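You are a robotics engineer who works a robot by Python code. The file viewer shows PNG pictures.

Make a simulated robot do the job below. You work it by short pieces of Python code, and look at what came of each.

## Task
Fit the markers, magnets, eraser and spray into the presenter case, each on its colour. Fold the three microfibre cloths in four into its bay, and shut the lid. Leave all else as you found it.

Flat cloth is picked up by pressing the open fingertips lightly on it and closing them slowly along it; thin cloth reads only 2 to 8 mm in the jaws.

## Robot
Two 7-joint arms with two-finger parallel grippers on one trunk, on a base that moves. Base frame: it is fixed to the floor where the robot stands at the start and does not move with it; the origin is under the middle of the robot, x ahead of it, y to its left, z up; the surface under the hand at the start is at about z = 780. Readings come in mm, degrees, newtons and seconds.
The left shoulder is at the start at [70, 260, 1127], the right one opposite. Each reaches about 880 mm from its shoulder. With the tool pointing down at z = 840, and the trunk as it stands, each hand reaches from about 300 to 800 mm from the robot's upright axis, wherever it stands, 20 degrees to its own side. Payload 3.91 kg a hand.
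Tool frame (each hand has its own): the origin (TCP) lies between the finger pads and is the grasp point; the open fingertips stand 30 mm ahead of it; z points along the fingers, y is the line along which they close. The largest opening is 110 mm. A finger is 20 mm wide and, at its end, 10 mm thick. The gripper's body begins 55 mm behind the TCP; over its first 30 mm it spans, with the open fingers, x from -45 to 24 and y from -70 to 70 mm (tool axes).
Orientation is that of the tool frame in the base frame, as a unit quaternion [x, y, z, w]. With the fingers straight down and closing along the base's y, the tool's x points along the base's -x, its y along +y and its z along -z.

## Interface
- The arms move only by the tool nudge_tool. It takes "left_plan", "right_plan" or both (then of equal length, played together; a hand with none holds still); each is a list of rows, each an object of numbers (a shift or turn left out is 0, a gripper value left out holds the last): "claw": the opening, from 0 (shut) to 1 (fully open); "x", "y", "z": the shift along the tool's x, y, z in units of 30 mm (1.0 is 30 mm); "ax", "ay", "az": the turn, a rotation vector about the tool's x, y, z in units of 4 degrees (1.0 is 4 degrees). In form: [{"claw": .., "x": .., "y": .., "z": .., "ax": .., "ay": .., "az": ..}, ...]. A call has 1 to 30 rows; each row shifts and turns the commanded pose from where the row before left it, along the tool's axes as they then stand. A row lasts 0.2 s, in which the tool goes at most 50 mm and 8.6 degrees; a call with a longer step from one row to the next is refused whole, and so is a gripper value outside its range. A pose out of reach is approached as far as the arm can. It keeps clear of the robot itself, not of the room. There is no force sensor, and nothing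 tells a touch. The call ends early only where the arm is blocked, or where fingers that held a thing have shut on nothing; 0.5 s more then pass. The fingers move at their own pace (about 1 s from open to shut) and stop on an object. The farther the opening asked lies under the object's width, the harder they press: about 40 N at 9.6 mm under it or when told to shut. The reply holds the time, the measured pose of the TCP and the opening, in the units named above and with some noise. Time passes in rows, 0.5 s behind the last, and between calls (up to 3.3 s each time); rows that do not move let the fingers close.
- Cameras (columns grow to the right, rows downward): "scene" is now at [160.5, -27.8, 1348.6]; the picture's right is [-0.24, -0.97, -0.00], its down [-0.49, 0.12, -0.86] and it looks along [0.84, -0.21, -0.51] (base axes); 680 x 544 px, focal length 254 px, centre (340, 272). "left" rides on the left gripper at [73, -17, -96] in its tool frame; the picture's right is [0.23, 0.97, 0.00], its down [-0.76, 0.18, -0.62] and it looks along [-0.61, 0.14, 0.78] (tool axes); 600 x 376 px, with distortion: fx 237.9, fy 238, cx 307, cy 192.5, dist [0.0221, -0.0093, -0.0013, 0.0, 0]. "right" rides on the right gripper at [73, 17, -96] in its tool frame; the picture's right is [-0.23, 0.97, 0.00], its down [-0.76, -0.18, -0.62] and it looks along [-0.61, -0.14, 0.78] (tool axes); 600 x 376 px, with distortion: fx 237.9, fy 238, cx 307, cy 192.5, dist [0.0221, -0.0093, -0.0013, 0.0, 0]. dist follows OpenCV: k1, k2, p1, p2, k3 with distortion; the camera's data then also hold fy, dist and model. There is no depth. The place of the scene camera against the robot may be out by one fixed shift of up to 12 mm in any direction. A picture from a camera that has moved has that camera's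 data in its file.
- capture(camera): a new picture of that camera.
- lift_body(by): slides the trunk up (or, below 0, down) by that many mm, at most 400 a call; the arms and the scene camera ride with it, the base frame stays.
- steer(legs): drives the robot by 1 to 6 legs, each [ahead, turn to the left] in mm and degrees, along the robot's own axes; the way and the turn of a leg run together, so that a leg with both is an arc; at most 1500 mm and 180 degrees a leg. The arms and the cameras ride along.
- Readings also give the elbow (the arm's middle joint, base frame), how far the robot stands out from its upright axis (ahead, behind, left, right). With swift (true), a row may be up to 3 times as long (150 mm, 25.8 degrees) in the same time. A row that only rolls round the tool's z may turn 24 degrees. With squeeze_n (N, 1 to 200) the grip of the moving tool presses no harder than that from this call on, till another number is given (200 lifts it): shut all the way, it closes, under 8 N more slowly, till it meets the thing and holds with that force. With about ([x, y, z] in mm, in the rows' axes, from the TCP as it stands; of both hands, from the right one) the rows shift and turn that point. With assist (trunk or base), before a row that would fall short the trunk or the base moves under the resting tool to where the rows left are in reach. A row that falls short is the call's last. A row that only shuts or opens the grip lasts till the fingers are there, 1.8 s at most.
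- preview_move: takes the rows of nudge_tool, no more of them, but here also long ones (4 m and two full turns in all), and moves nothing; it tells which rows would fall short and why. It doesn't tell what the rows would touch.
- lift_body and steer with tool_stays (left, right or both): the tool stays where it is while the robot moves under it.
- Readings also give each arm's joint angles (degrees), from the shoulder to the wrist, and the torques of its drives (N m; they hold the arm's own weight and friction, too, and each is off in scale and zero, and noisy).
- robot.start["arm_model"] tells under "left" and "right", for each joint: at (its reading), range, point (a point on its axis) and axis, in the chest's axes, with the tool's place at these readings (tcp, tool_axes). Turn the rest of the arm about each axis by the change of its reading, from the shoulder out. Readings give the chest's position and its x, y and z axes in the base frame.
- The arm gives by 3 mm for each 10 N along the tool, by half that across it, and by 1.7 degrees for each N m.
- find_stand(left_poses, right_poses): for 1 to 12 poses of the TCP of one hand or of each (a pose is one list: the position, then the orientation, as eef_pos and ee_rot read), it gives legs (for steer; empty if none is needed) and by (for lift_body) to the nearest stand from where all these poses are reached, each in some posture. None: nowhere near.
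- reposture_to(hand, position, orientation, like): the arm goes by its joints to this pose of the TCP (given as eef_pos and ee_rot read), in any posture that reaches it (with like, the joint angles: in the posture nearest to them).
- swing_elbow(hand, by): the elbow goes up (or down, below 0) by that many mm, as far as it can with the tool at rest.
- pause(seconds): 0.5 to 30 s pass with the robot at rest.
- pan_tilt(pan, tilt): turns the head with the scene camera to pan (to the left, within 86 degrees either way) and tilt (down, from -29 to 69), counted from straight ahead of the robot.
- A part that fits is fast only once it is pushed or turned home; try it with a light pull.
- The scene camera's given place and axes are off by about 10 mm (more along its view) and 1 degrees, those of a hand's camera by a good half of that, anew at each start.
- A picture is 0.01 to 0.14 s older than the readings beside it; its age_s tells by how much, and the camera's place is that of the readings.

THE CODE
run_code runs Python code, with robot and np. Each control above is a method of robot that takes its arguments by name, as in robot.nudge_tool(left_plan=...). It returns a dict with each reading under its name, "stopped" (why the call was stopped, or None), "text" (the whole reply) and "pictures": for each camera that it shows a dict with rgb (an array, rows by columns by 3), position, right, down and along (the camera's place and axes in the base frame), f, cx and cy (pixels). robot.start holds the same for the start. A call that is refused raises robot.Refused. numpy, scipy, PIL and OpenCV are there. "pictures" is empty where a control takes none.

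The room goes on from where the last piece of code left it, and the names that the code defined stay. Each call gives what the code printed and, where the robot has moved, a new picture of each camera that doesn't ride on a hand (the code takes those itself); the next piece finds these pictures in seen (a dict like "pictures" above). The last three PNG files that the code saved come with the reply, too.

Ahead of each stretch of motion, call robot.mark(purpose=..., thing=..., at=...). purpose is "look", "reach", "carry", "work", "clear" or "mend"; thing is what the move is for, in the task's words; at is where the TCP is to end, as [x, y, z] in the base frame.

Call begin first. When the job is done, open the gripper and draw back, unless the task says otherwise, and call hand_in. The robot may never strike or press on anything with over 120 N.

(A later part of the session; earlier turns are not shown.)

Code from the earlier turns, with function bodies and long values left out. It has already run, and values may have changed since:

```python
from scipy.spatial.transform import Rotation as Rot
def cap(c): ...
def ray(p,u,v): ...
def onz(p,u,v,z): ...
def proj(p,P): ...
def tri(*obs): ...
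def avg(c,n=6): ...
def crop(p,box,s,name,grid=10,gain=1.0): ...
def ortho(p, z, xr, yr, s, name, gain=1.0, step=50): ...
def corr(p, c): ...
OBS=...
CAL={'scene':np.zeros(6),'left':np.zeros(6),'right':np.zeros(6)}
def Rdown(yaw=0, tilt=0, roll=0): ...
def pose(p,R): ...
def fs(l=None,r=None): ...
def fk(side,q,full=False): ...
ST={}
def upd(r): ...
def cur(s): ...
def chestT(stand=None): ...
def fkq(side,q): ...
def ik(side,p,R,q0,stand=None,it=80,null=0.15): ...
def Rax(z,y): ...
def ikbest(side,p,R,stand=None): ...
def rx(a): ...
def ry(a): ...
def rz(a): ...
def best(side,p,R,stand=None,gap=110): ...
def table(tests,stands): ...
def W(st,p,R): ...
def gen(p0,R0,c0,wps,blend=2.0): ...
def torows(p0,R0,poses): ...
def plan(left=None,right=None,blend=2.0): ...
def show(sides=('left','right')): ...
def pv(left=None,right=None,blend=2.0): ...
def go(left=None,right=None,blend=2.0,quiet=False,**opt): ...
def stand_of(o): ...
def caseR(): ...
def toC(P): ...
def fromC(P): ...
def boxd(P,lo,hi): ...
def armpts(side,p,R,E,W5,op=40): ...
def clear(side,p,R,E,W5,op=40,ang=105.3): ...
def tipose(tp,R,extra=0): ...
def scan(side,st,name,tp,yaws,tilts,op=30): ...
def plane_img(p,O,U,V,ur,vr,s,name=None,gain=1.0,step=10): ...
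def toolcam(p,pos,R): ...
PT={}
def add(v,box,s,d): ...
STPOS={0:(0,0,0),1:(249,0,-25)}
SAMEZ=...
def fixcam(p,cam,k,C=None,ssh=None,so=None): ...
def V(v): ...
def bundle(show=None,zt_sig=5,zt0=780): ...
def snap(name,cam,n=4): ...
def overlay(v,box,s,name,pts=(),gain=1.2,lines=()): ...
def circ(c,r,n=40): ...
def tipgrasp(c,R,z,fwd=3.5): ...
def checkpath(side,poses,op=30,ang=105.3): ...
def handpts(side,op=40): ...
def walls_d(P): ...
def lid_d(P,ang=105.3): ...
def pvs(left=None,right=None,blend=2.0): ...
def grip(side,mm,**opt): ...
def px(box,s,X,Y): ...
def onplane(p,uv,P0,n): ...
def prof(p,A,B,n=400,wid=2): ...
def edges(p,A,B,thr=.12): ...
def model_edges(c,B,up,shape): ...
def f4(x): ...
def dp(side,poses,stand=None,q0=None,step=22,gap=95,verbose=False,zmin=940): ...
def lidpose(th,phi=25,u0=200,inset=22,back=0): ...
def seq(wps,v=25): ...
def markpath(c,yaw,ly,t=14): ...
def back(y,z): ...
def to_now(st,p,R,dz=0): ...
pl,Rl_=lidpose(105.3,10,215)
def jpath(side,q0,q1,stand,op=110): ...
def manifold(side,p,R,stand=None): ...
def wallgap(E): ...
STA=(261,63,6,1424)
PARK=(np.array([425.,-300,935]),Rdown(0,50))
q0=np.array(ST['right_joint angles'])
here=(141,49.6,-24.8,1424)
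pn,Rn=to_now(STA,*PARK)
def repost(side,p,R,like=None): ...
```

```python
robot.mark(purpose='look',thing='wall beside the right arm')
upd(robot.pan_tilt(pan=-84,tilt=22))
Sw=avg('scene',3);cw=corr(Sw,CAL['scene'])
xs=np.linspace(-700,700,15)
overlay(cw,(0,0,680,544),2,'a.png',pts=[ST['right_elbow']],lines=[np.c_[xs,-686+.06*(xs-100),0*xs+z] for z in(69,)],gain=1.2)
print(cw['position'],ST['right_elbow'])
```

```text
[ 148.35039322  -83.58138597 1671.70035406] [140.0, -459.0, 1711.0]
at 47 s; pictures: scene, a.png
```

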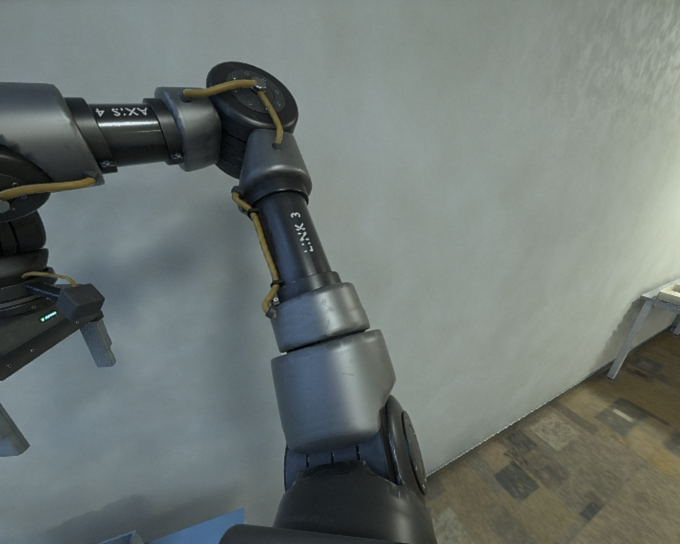

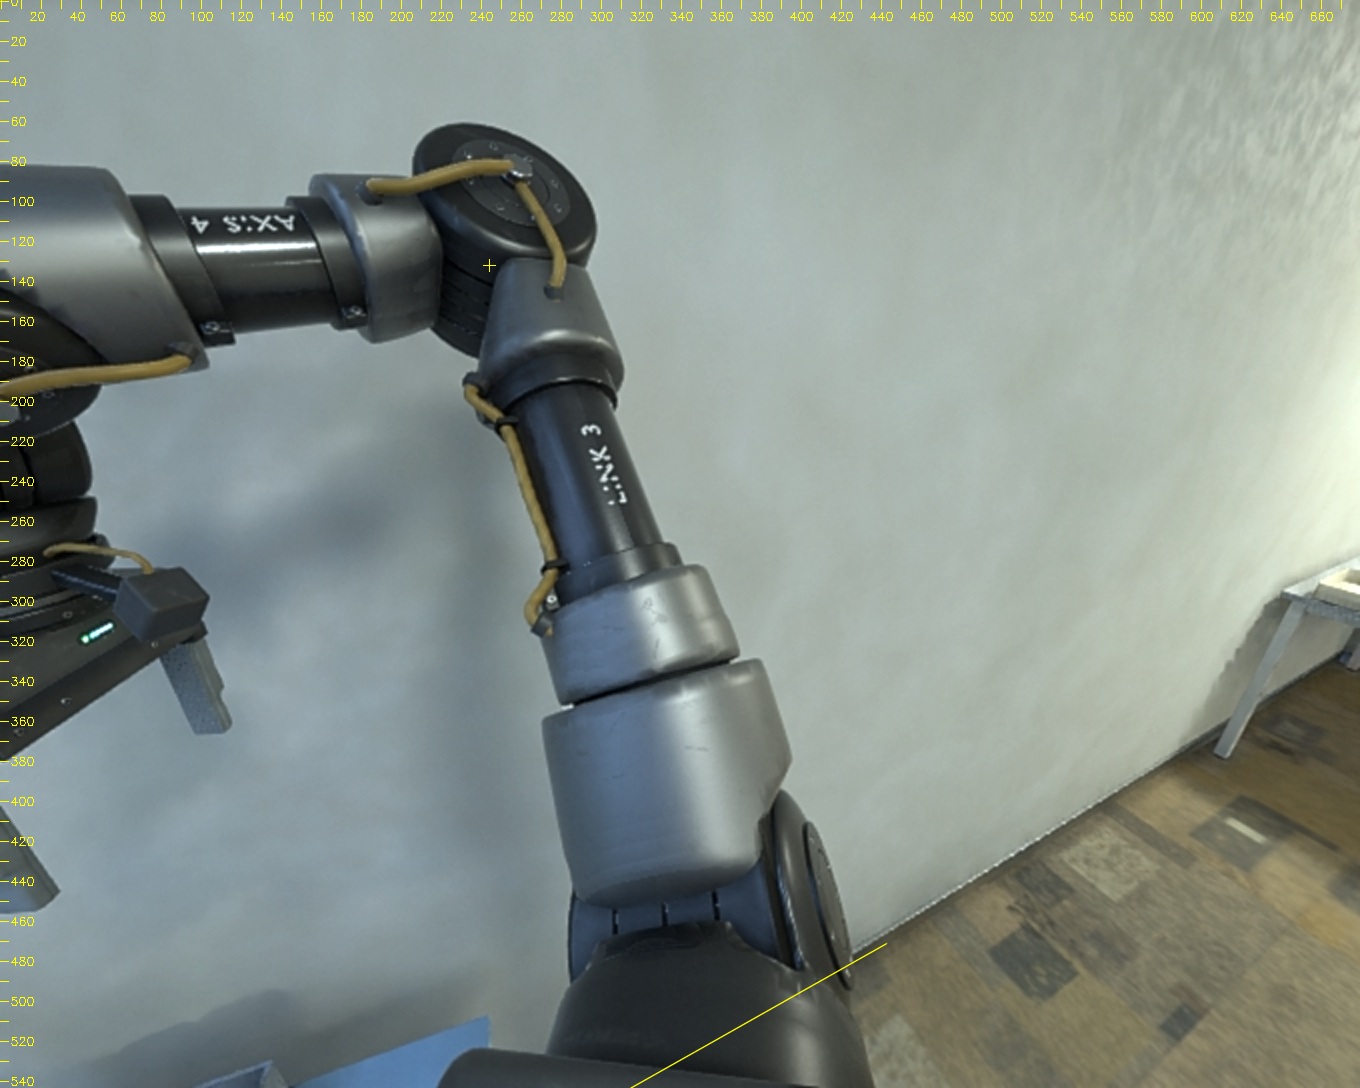

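```python
q0=np.array(ST['right_joint angles']);q1=np.array([-49.,52,-53,121,66,-11,29]);c,Rc=chestT()
wps=[]
for f in(.25,.5,.75):
    Pt,Rt,_,_=fkq('right',q0+f*(q1-q0));wps.append(dict(p=Rc@Pt+c,R=Rot.from_matrix(Rc@Rt)));print(wps[-1]['p'].round(),wps[-1]['R'].as_matrix()[:,2].round(2))
pn,Rn=to_now(STA,*PARK);print(pn.round())
print('joint-like',pvs(right=wps+[dict(p=pn,R=Rn,c=40)]))
print('straight',pvs(right=[dict(p=pn,R=Rn,c=40)]))
print('via',pvs(right=[dict(p=(330,-470,1100),R=Rdown(-25,25)),dict(p=pn,R=Rn,c=40)]))
```

```text
[ 399. -464. 1284.] [ 0.31  0.41 -0.86]
[ 362. -472. 1146.] [ 0.71  0.45 -0.54]
[ 265. -447. 1027.] [ 0.91  0.04 -0.4 ]
[  96. -346.  935.]
joint-like 20 every row is in reach
straight 16 right hand would fall short: row 4, 5, 6, 7, 8, 9, 10, 11, 12, 13, 14, 15, 16 (row 4: joint 2, 4 at its end; short by 8.0 mm and 1.0 degrees; another posture of the arm reaches the last pose)
via 17 right hand would fall short: row 11, 12, 13, 14, 15, 16, 17 (row 11: joint 1, 4 at its end; short by 33.0 mm and 3.0 degrees; another posture of the arm reaches the last pose)
at 47 s; pictures: scene
```

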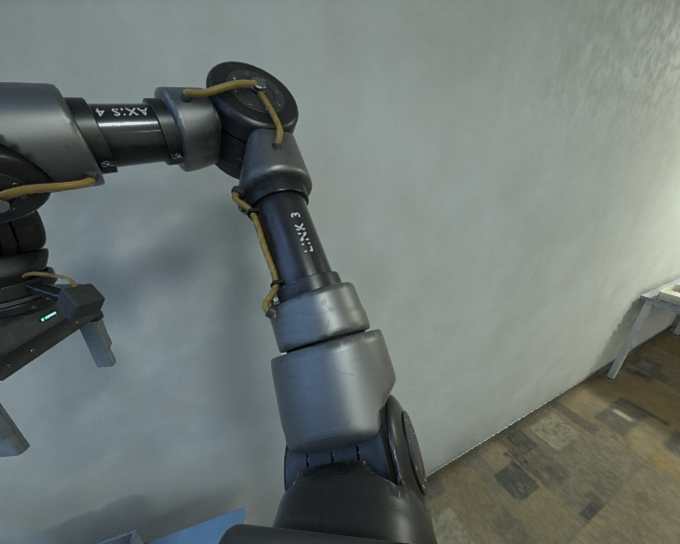

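```python
robot.mark(purpose='reach',thing='pieces behind the case',at=[425,-300,935])
go(right=wps+[dict(p=pn,R=Rn,c=40)])
if not ST['stopped']:
    upd(robot.pan_tilt(pan=-32,tilt=62))
    robot.mark(purpose='reach',thing='lid of the case',at=[float(v) for v in pl])
    r=upd(robot.steer(legs=[[0,30.8],[121,0]]));show()
    STPOS[2]=(ST['chest position'][0],ST['chest position'][1],6)
    snap('S6','scene');snap('R6','right');snap('L12','left')
    crop(V('R6'),(0,0,600,376),2,'a.png',grid=20,gain=1.3);crop(V('L12'),(0,0,600,376),2,'b.png',grid=20,gain=1.2)
```

```text
right rows 20 miss [-0.3, -0.7, -0.3] 0.12
right p [95.8, -346.5, 934.7] z [0.659, -0.39, -0.644] y [0.51, 0.86, 0.001] open 40.0 
   q [-66.4, 33.4, -15.4, 121.8, 32.7, -7.8, 24.1] el [-245.0, -280.0, 1268.0] 
   tq [-12.19, 5.12, 0.25, 3.91, 0.42, 0.54, 0.06]
t 51.7 base [140.4, 49.3, -24.8] chest [140.7, 50.0, 1424.0] stopped None
left p [659.5, 141.3, 1082.9] z [0.346, -0.771, -0.535] y [0.739, 0.575, -0.351] open 38.2 
   q [46.3, 40.9, -79.0, 124.8, -25.6, -25.9, 85.3] el [501.0, 577.0, 1217.0] 
   tq [15.22, 2.12, 6.42, 4.77, 1.49, 0.58, 0.11]
right p [427.3, -299.8, 935.1] z [0.765, -0.0, -0.644] y [-0.003, 1.0, -0.003] open 40.0 
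   q [-66.4, 33.2, -15.3, 121.9, 32.8, -7.8, 23.7] el [99.0, -418.0, 1268.0] 
   tq [-12.88, 5.06, 0.06, 4.11, 0.45, 0.54, 0.0]
t 56.5 base [259.5, 58.4, 6.1] chest [262.7, 63.5, 1423.9] stopped None
at 57 s; pictures: scene, a.png, b.png
```

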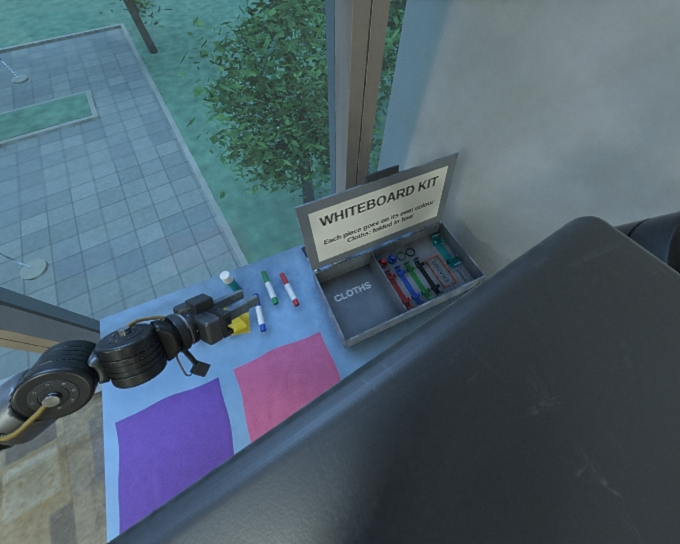

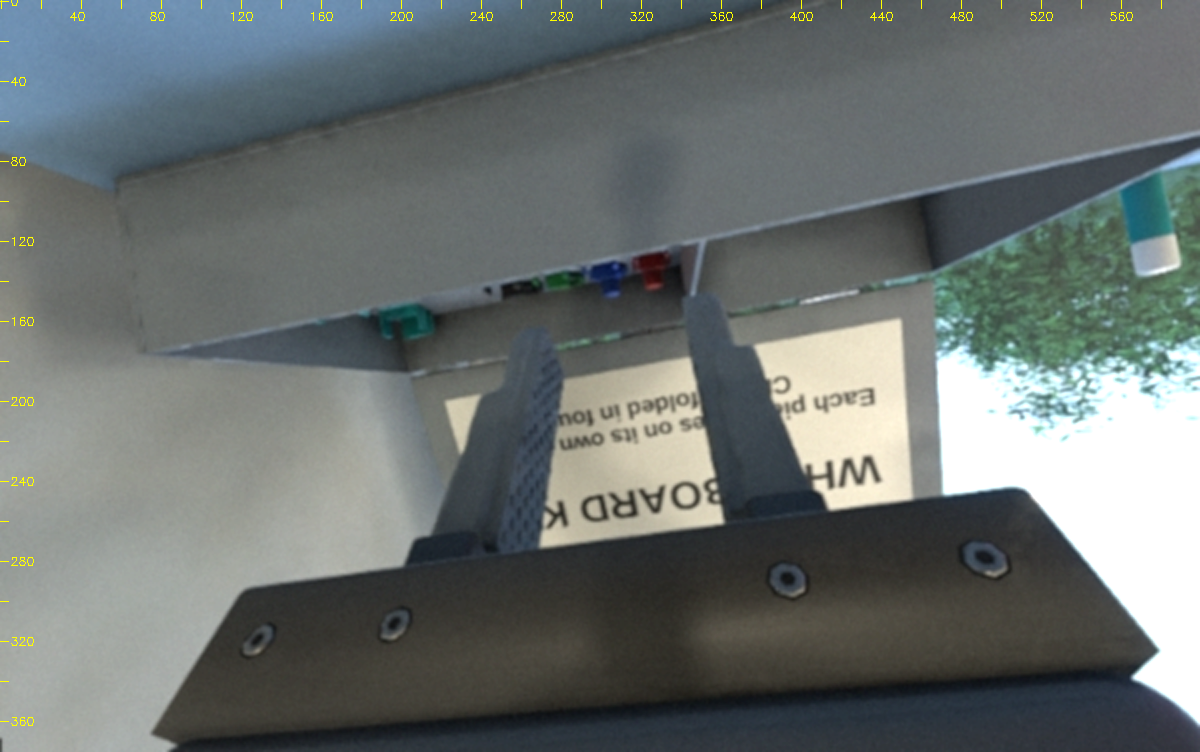

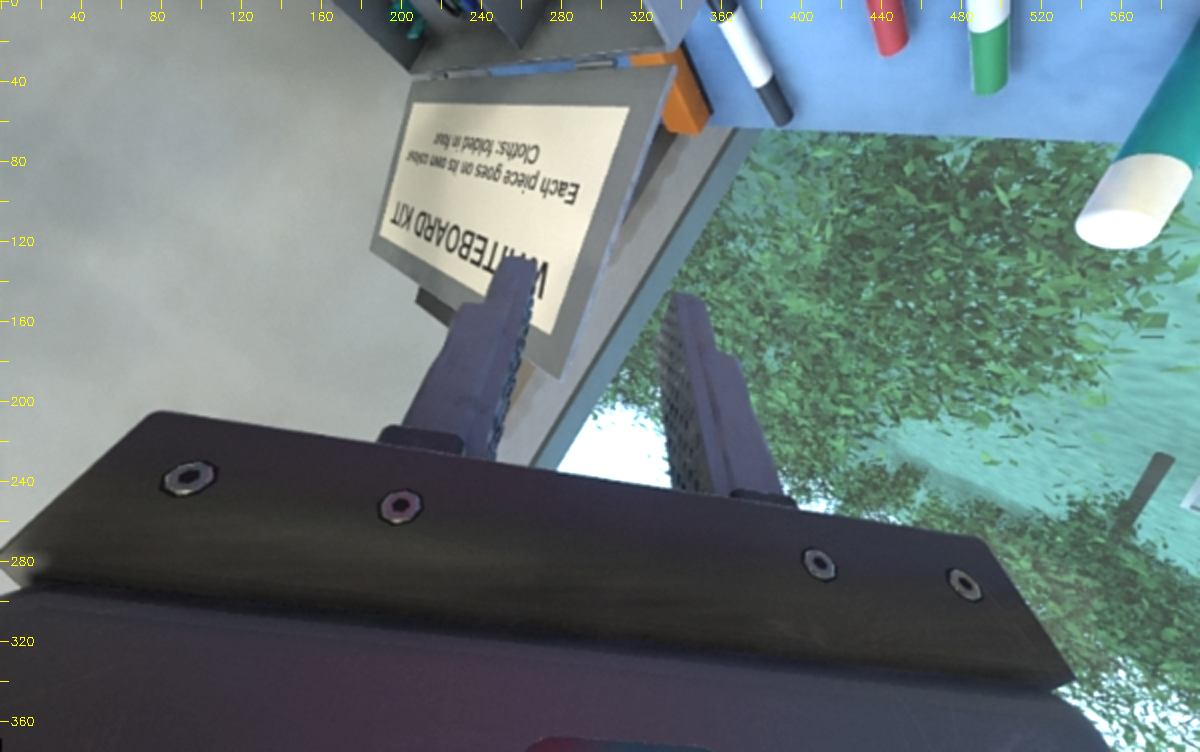

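```python
overlay('L12',(170,10,400,200),6,'a.png',pts=[PT[n] for n in('labBL','labBR','labTL','labTR','lidTR','tabR','BLt','BRt','eraD','eraE','eraF')],gain=1.3)
overlay('R6',(40,70,340,220),5,'b.png',pts=[PT[n] for n in('labBR','FRt','FRb','BRt')],gain=1.4)
overlay('R6',(330,70,600,220),5,'c.png',pts=[PT[n] for n in('labBL','BLt','DBt','sprTop')],gain=1.4)
```

```text
at 57 s; pictures: a.png, b.png, c.png
```

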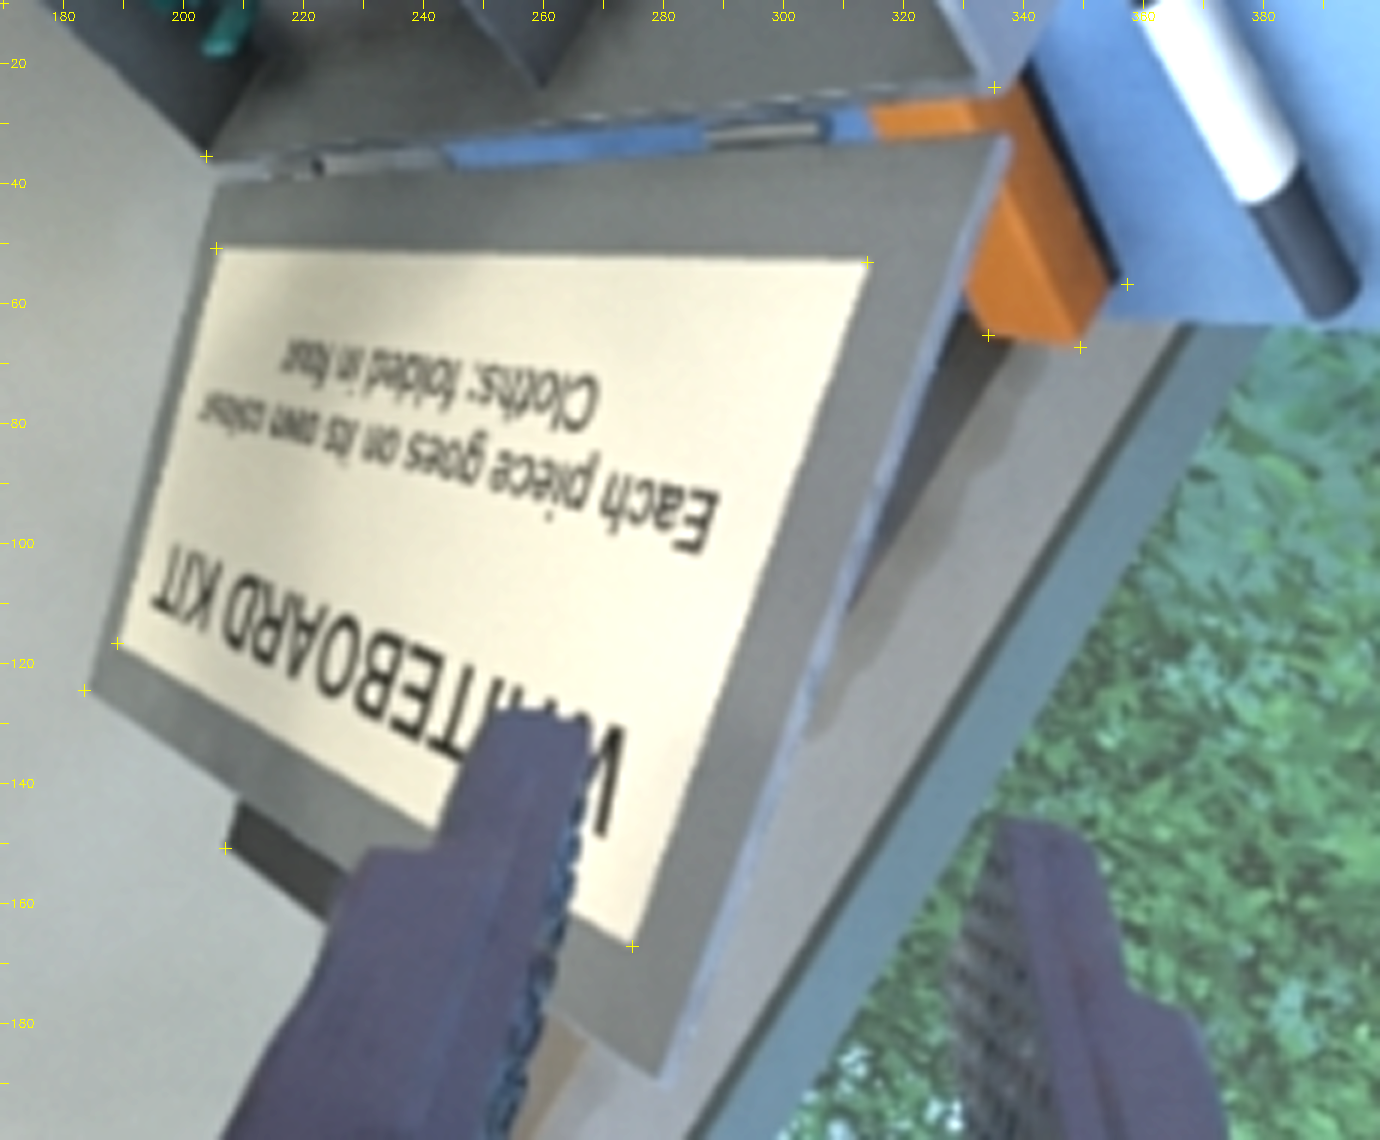

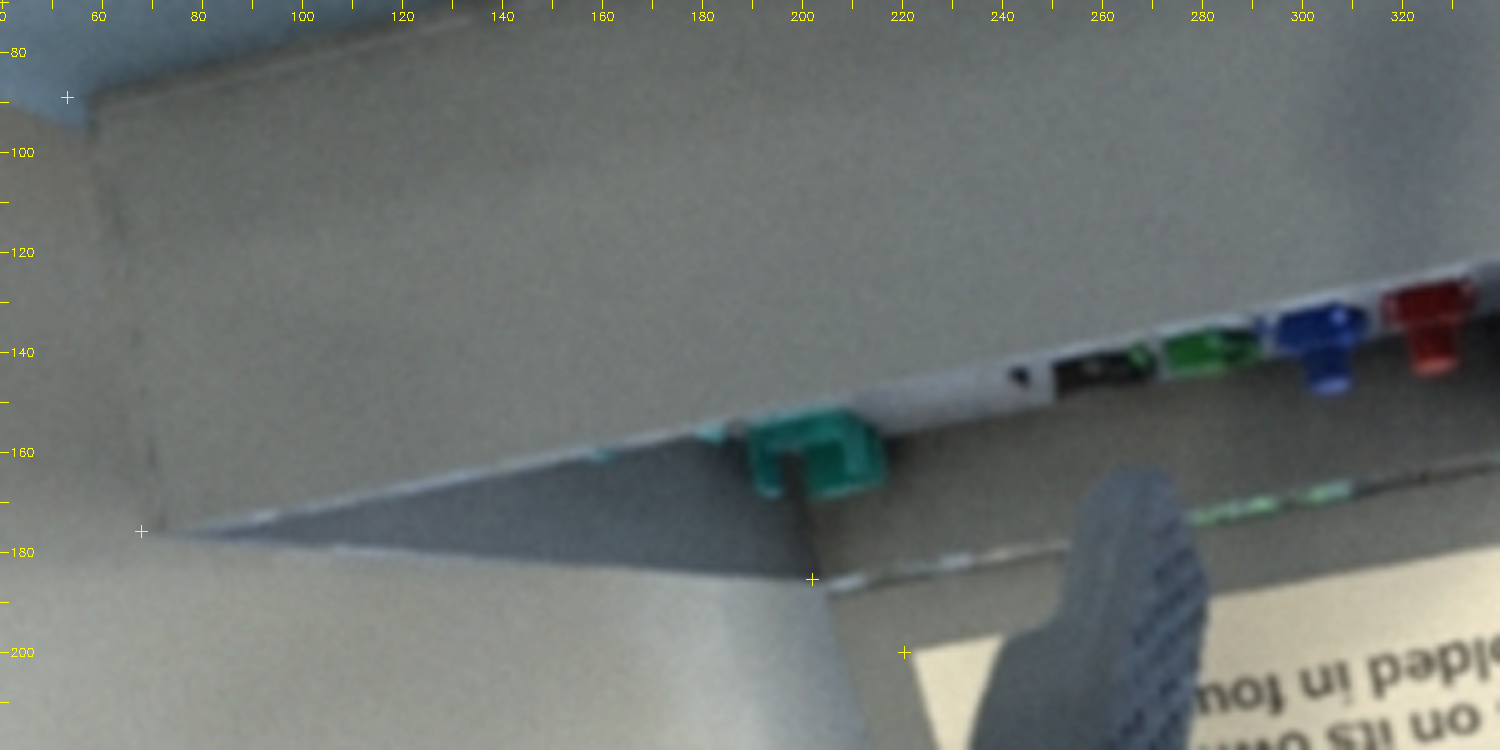

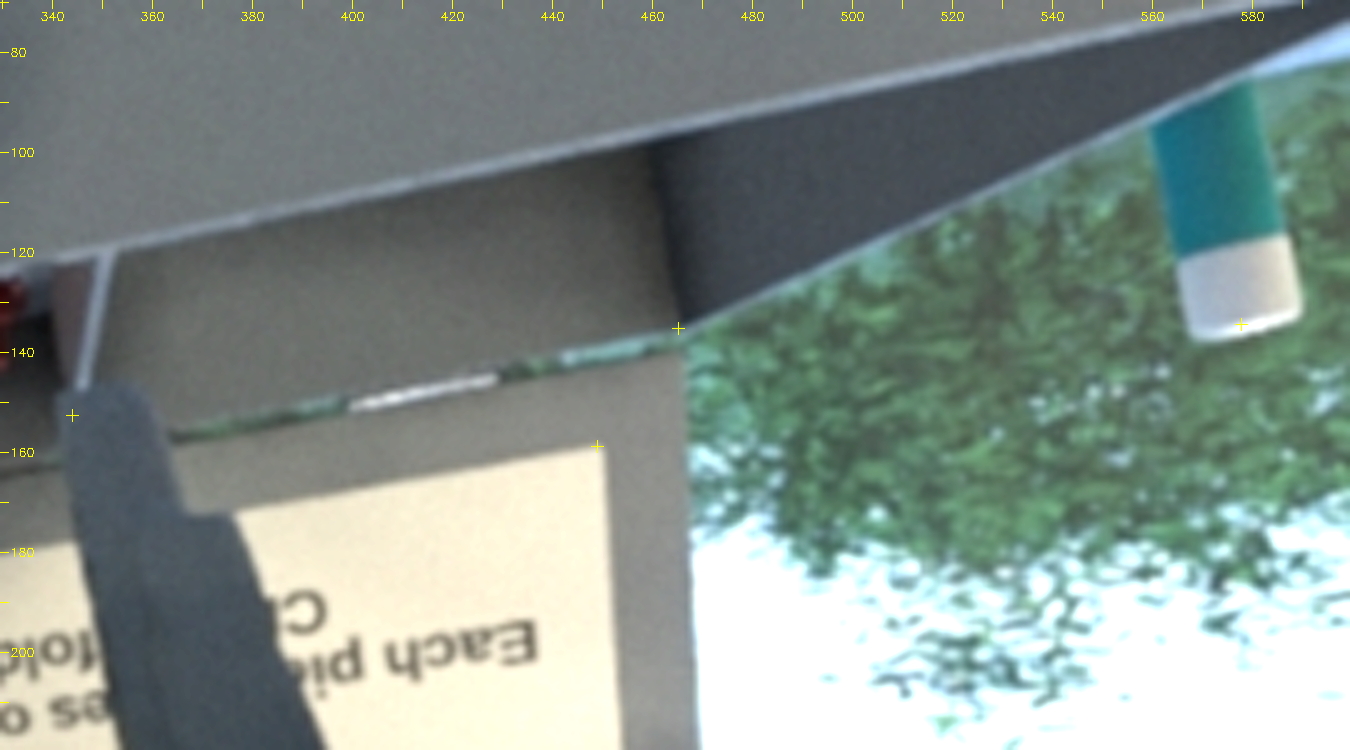

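```python
add('R6',(40,70),5,dict(labBR=(912,651),FRt=(158,532),FRb=(90,92)));add('R6',(330,70),5,dict(labBL=(604,445),BLt=(688,330),sprTop=(1245,326),pinA=(497,379),pinB=(350,407)))
add('L12',(170,10),6,dict(labBL=(868,261),labBR=(218,248),labTL=(633,944),labTR=(118,643),lidTR=(87,692),tabR=(226,848),pinA=(826,128),pinB=(706,139),eraE=(1077,346),eraF=(991,337),eraD=(1121,283),lidTL=(660,1077)))
add('L6',(0,0),2,dict(pinA=(996,467),pinB=(882,450)));add('S3',(170,160),5,dict(lidTL=(437,314)));add('S2',(230,135),5,dict(lidTL=(636,70)))
add('L6',(160,20),5,dict(rtR=(742,436),rtB=(453,368),rtG=(150,298)));add('L10',(200,40),6,dict(rtR=(1014,368),rtB=(659,388),rtG=(334,404)))
SAMEZ.append(['rtR','rtB','rtG']);SAMEZ.append(['pinA','pinB'])
bundle(show=['pinA','pinB','lidTL','labTL','labBL','rtR','rtB','rtG','sprTop','eraA','eraB','eraC','eraD','eraE','eraF','FLt','FLb','FRb','BLb'])
print({n:toC(PT[n]).round(1).tolist() for n in('pinA','pinB','lidTL','lidTR','labTL','labBL','FLb','FRb','BLb')})
```

```text
{'scene': [-0.58, -9.1, -2.51, -0.56, 0.8, 0.55], 'left': [4.3, 4.12, 0.25, -0.65, 0.31, -0.26], 'right': [0.57, -5.73, -3.23, -0.39, -0.51, -0.11]} zt 781.2 screw [ 23.  -66.2  46.1  25.3   9.6  55.7  27.9] ssh [ 3.1  3.6 -3.9] {0: [0.22, 0.21, 0.05], 1: [0.12, 1.4, 0.05]}
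fing rms 0.46 view rms {'S0': 0.43, 'L0': 0.49, 'R0': 0.38, 'S1': 0.38, 'S2': 0.47, 'L2': 0.22, 'S3': 0.4, 'L3': 0.37, 'R3': 0.47, 'L4': 0.27, 'L6': 0.45, 'L8': 0.21, 'L10': 0.48, 'R6': 0.31, 'L12': 0.23}
pinA [759.0, -117.8, 875.5] {}
pinB [758.2, -169.5, 875.6] {}
lidTL [825.9, -58.1, 1106.0] {}
labTL [817.1, -85.5, 1079.7] {}
labBL [769.9, -84.4, 906.0] {}
rtR [731.1, -290.3, 804.1] {}
rtB [730.0, -335.6, 804.1] {}
rtG [729.0, -380.1, 804.1] {}
sprTop [859.0, 192.8, 899.1] {}
eraA [806.2, -153.4, 781.8] {}
eraB [807.4, -152.9, 811.6] {}
eraC [800.7, -193.2, 811.2] {}
eraD [913.6, -166.7, 783.1] {}
eraE [913.2, -169.7, 809.8] {}
eraF [905.0, -205.6, 814.1] {}
FLt [521.2, -49.0, 871.9] {'L0': [1.9, -0.9], 'R0': [1.6, 0.2], 'S3': [-1.3, -0.0]}
FLb [521.1, -48.8, 781.8] {}
FRb [508.0, -548.4, 781.0] {'S0': [-1.6, 0.8]}
BLb [759.3, -56.0, 781.8] {}
{'pinA': [240.1, -60.1, 95.5], 'pinB': [240.8, -111.8, 95.6], 'lidTL': [305.2, 1.5, 326.0], 'lidTR': [306.6, -496.3, 327.5], 'labTL': [297.2, -26.1, 299.7], 'labBL': [249.9, -26.4, 126.0], 'FLb': [0.2, 2.0, 1.8], 'FRb': [1.5, -497.7, 1.0], 'BLb': [238.5, 1.6, 1.8]}
at 57 s; pictures: none, as the robot has not moved
```

```python
for n in('rtR','rtB','rtG'): OBS.pop(n);PT.pop(n)
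SAMEZ.remove(['rtR','rtB','rtG'])
bundle(show=['pinA','pinB','lidTL','FLb','FRb','BLb','ringR','ringB','ringG','ringK'])
CASE_O=np.array([521.0,-49.8,780.]);CASE_YAW=-1.6
HINGE=np.array([241.3,0,93.])
def lidpose(th,phi=10,u0=212,inset=22,back=0):
    a=np.radians(th);u=np.array([-np.cos(a),0,np.sin(a)]);n=np.array([np.sin(a),0,np.cos(a)])
    z=-np.array([0,1.,0])*np.cos(np.radians(phi))-u*np.sin(np.radians(phi))
    tip=HINGE+u0*u+2*n+[0,-inset,0]
    return fromC(tip-(30+back)*z),caseR()*Rax(z,n)
def lidwps(a,b,w=6.5): 
    return [dict(zip(('p','R'),lidpose(t)),w=w) for t in np.linspace(a,b,int(abs(a-b)//4)+2)[1:]]
app=[dict(zip(('p','R'),lidpose(105.3,back=55)),c=30),dict(zip(('p','R'),lidpose(105.3)),v=25)]
print(pvs(left=app+lidwps(105.3,6.5)))
robot.mark(purpose='reach',thing='lid of the case',at=[float(v) for v in lidpose(105.3)[0]])
go(left=app)
snap('L13','left');crop(V('L13'),(150,0,450,240),4,'a.png',gain=1.3)
```

```text
{'scene': [-0.58, -9.08, -2.54, -0.57, 0.8, 0.55], 'left': [4.27, 4.05, 0.09, -0.65, 0.32, -0.27], 'right': [0.61, -5.84, -3.39, -0.4, -0.52, -0.11]} zt 781.2 screw [ 23.  -66.1  46.3  25.4   9.7  55.8  28.1] ssh [ 3.   3.6 -3.8] {0: [0.17, 0.24, 0.05], 1: [0.07, 1.39, 0.05]}
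fing rms 0.46 view rms {'S0': 0.43, 'L0': 0.49, 'R0': 0.37, 'S1': 0.37, 'S2': 0.47, 'L2': 0.22, 'S3': 0.4, 'L3': 0.38, 'R3': 0.47, 'L4': 0.27, 'L6': 0.28, 'L8': 0.2, 'R6': 0.32, 'L12': 0.23}
pinA [758.9, -117.7, 875.4] {}
pinB [758.1, -169.5, 875.6] {}
lidTL [825.9, -58.0, 1106.0] {}
FLb [521.0, -48.8, 781.8] {}
FRb [507.9, -548.3, 780.9] {'S0': [-1.6, 0.9]}
BLb [759.2, -55.9, 781.9] {}
ringR [712.7, -293.2, 823.3] {}
ringB [710.9, -332.1, 823.3] {}
ringG [710.0, -370.2, 823.3] {}
ringK [708.5, -407.7, 823.3] {}
25 every row is in reach
left rows 10 miss [-1.9, 0.1, 0.6] 0.09
left p [819.7, -50.6, 1082.6] z [-0.073, -0.983, -0.167] y [0.964, -0.026, -0.265] open 29.2 
   q [59.4, -0.8, -83.3, 49.3, -27.2, 40.8, 56.4] el [630.0, 329.0, 1234.0] 
   tq [22.83, -4.85, 6.23, 3.98, 1.28, 0.67, 0.09]
t 59.0 base [259.4, 58.4, 6.1] chest [260.1, 62.9, 1423.9] stopped None
at 59 s; pictures: scene, a.png
```

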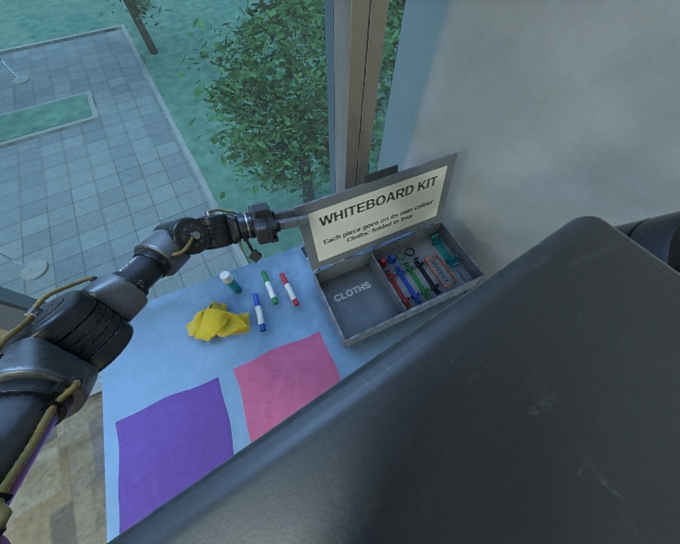

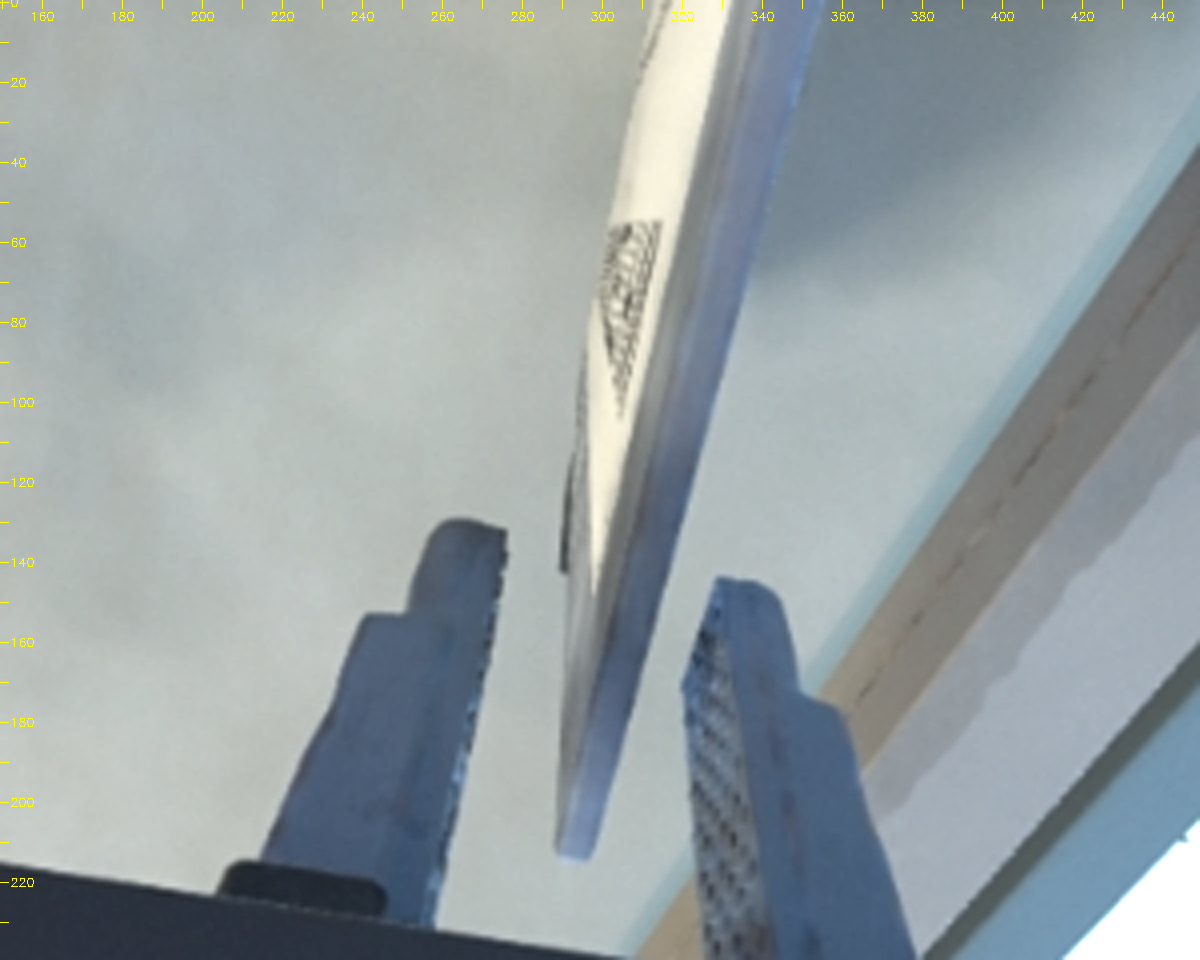

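```python
robot.mark(purpose='work',thing='lid of the case (tip forward to reach the pieces behind it)',at=[float(v) for v in lidpose(6.5)[0]])
w=lidwps(105.3,70);w[0]['c']=15;w[0]['n']=1
go(left=w)
snap('L14','left');snap('S7','scene')
crop(V('L14'),(150,0,450,240),4,'a.png',gain=1.3)
overlay('S7',(280,170,500,360),5,'b.png',pts=[PT[n] for n in('FLt','FLb','FRt','BLt','erFL','erFR')])
```

```text
left rows 8 miss [-0.6, -0.0, 0.4] 0.19
left p [689.4, -47.0, 1078.2] z [0.035, -0.986, -0.164] y [0.939, -0.023, 0.342] open 14.5 
   q [50.6, 14.3, -90.5, 90.8, -9.6, 10.6, 27.9] el [582.0, 424.0, 1186.0] 
   tq [18.14, -4.3, 7.71, 5.14, 1.77, 0.71, 0.03]
t 61.0 base [259.4, 58.4, 6.1] chest [259.9, 63.1, 1423.8] stopped None
at 61 s; pictures: scene, a.png, b.png
```

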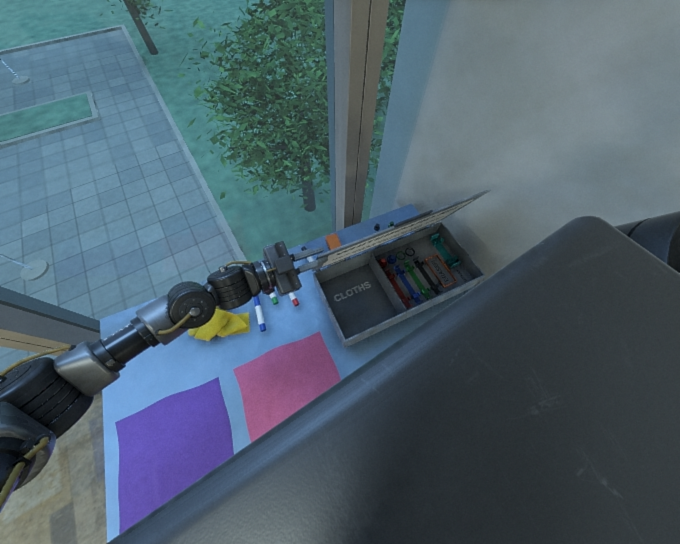

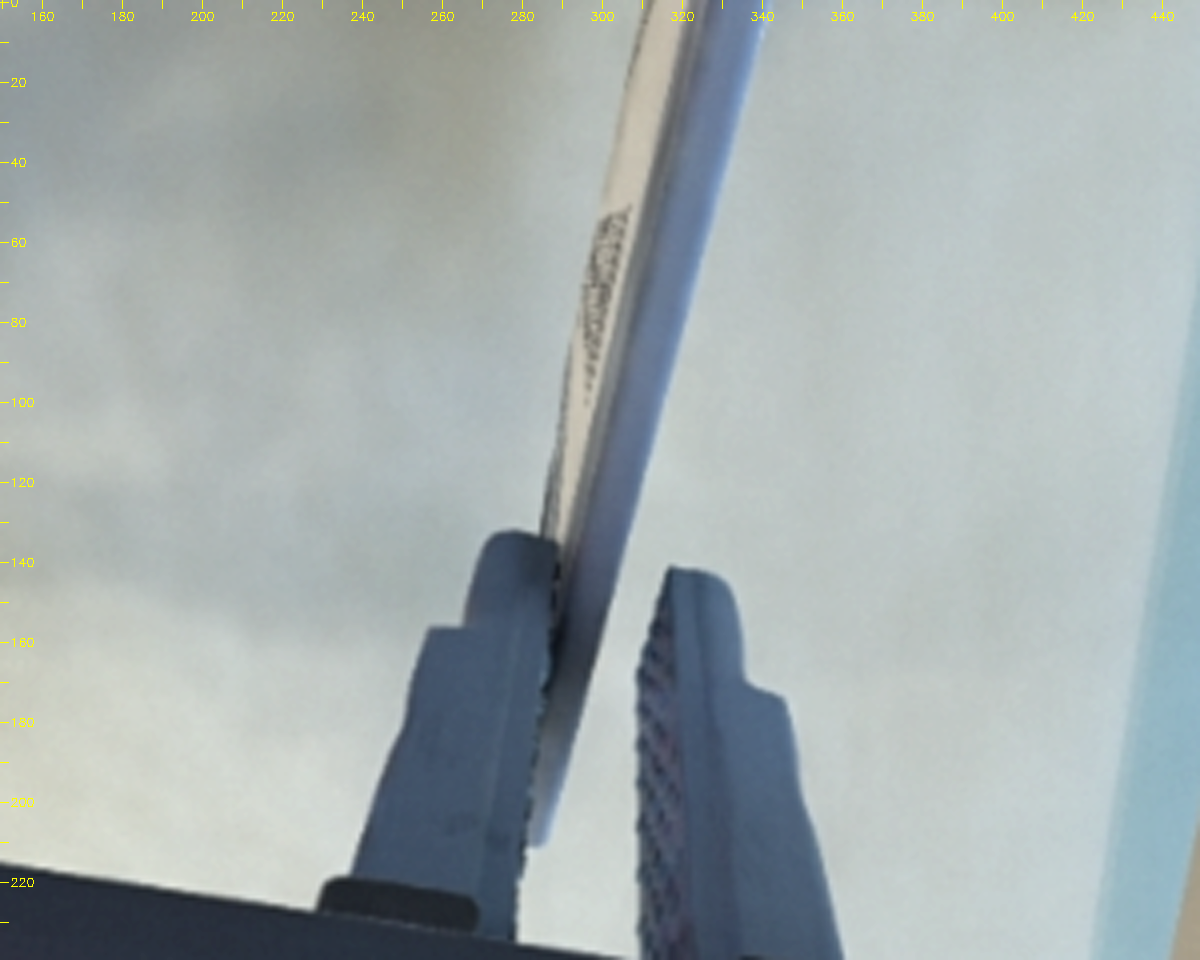

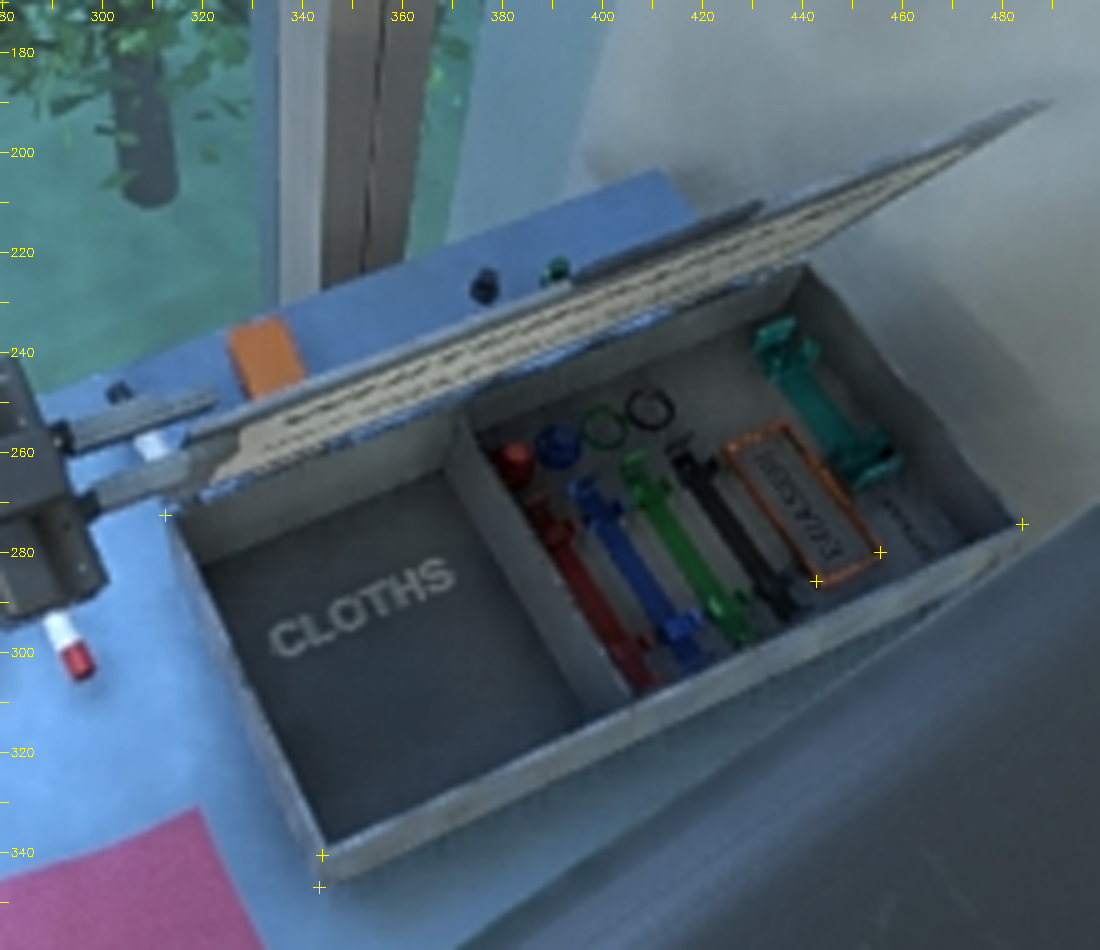

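```python
go(left=lidwps(70,8))
snap('L15','left');snap('S8','scene',6);snap('R8','right')
crop(V('L15'),(0,0,600,376),2,'a.png',gain=1.3,grid=20)
crop(V('S8'),(280,190,500,360),6,'b.png',gain=1.2)
crop(V('R8'),(0,0,600,376),2,'c.png',gain=1.3,grid=20)
```

```text
left rows 12 miss [1.0, 0.8, -1.5] 0.52
left p [548.7, -42.2, 903.7] z [0.135, -0.99, -0.025] y [0.14, -0.006, 0.99] open 14.6 
   q [29.0, 10.6, -109.0, 72.3, 21.7, 25.2, -46.5] el [470.0, 389.0, 1089.0] 
   tq [10.48, -5.52, 4.84, 6.35, 1.46, 1.27, 0.09]
t 63.8 base [259.4, 58.4, 6.1] chest [260.2, 63.0, 1423.6] stopped None
at 64 s; pictures: scene, a.png, b.png, c.png
```

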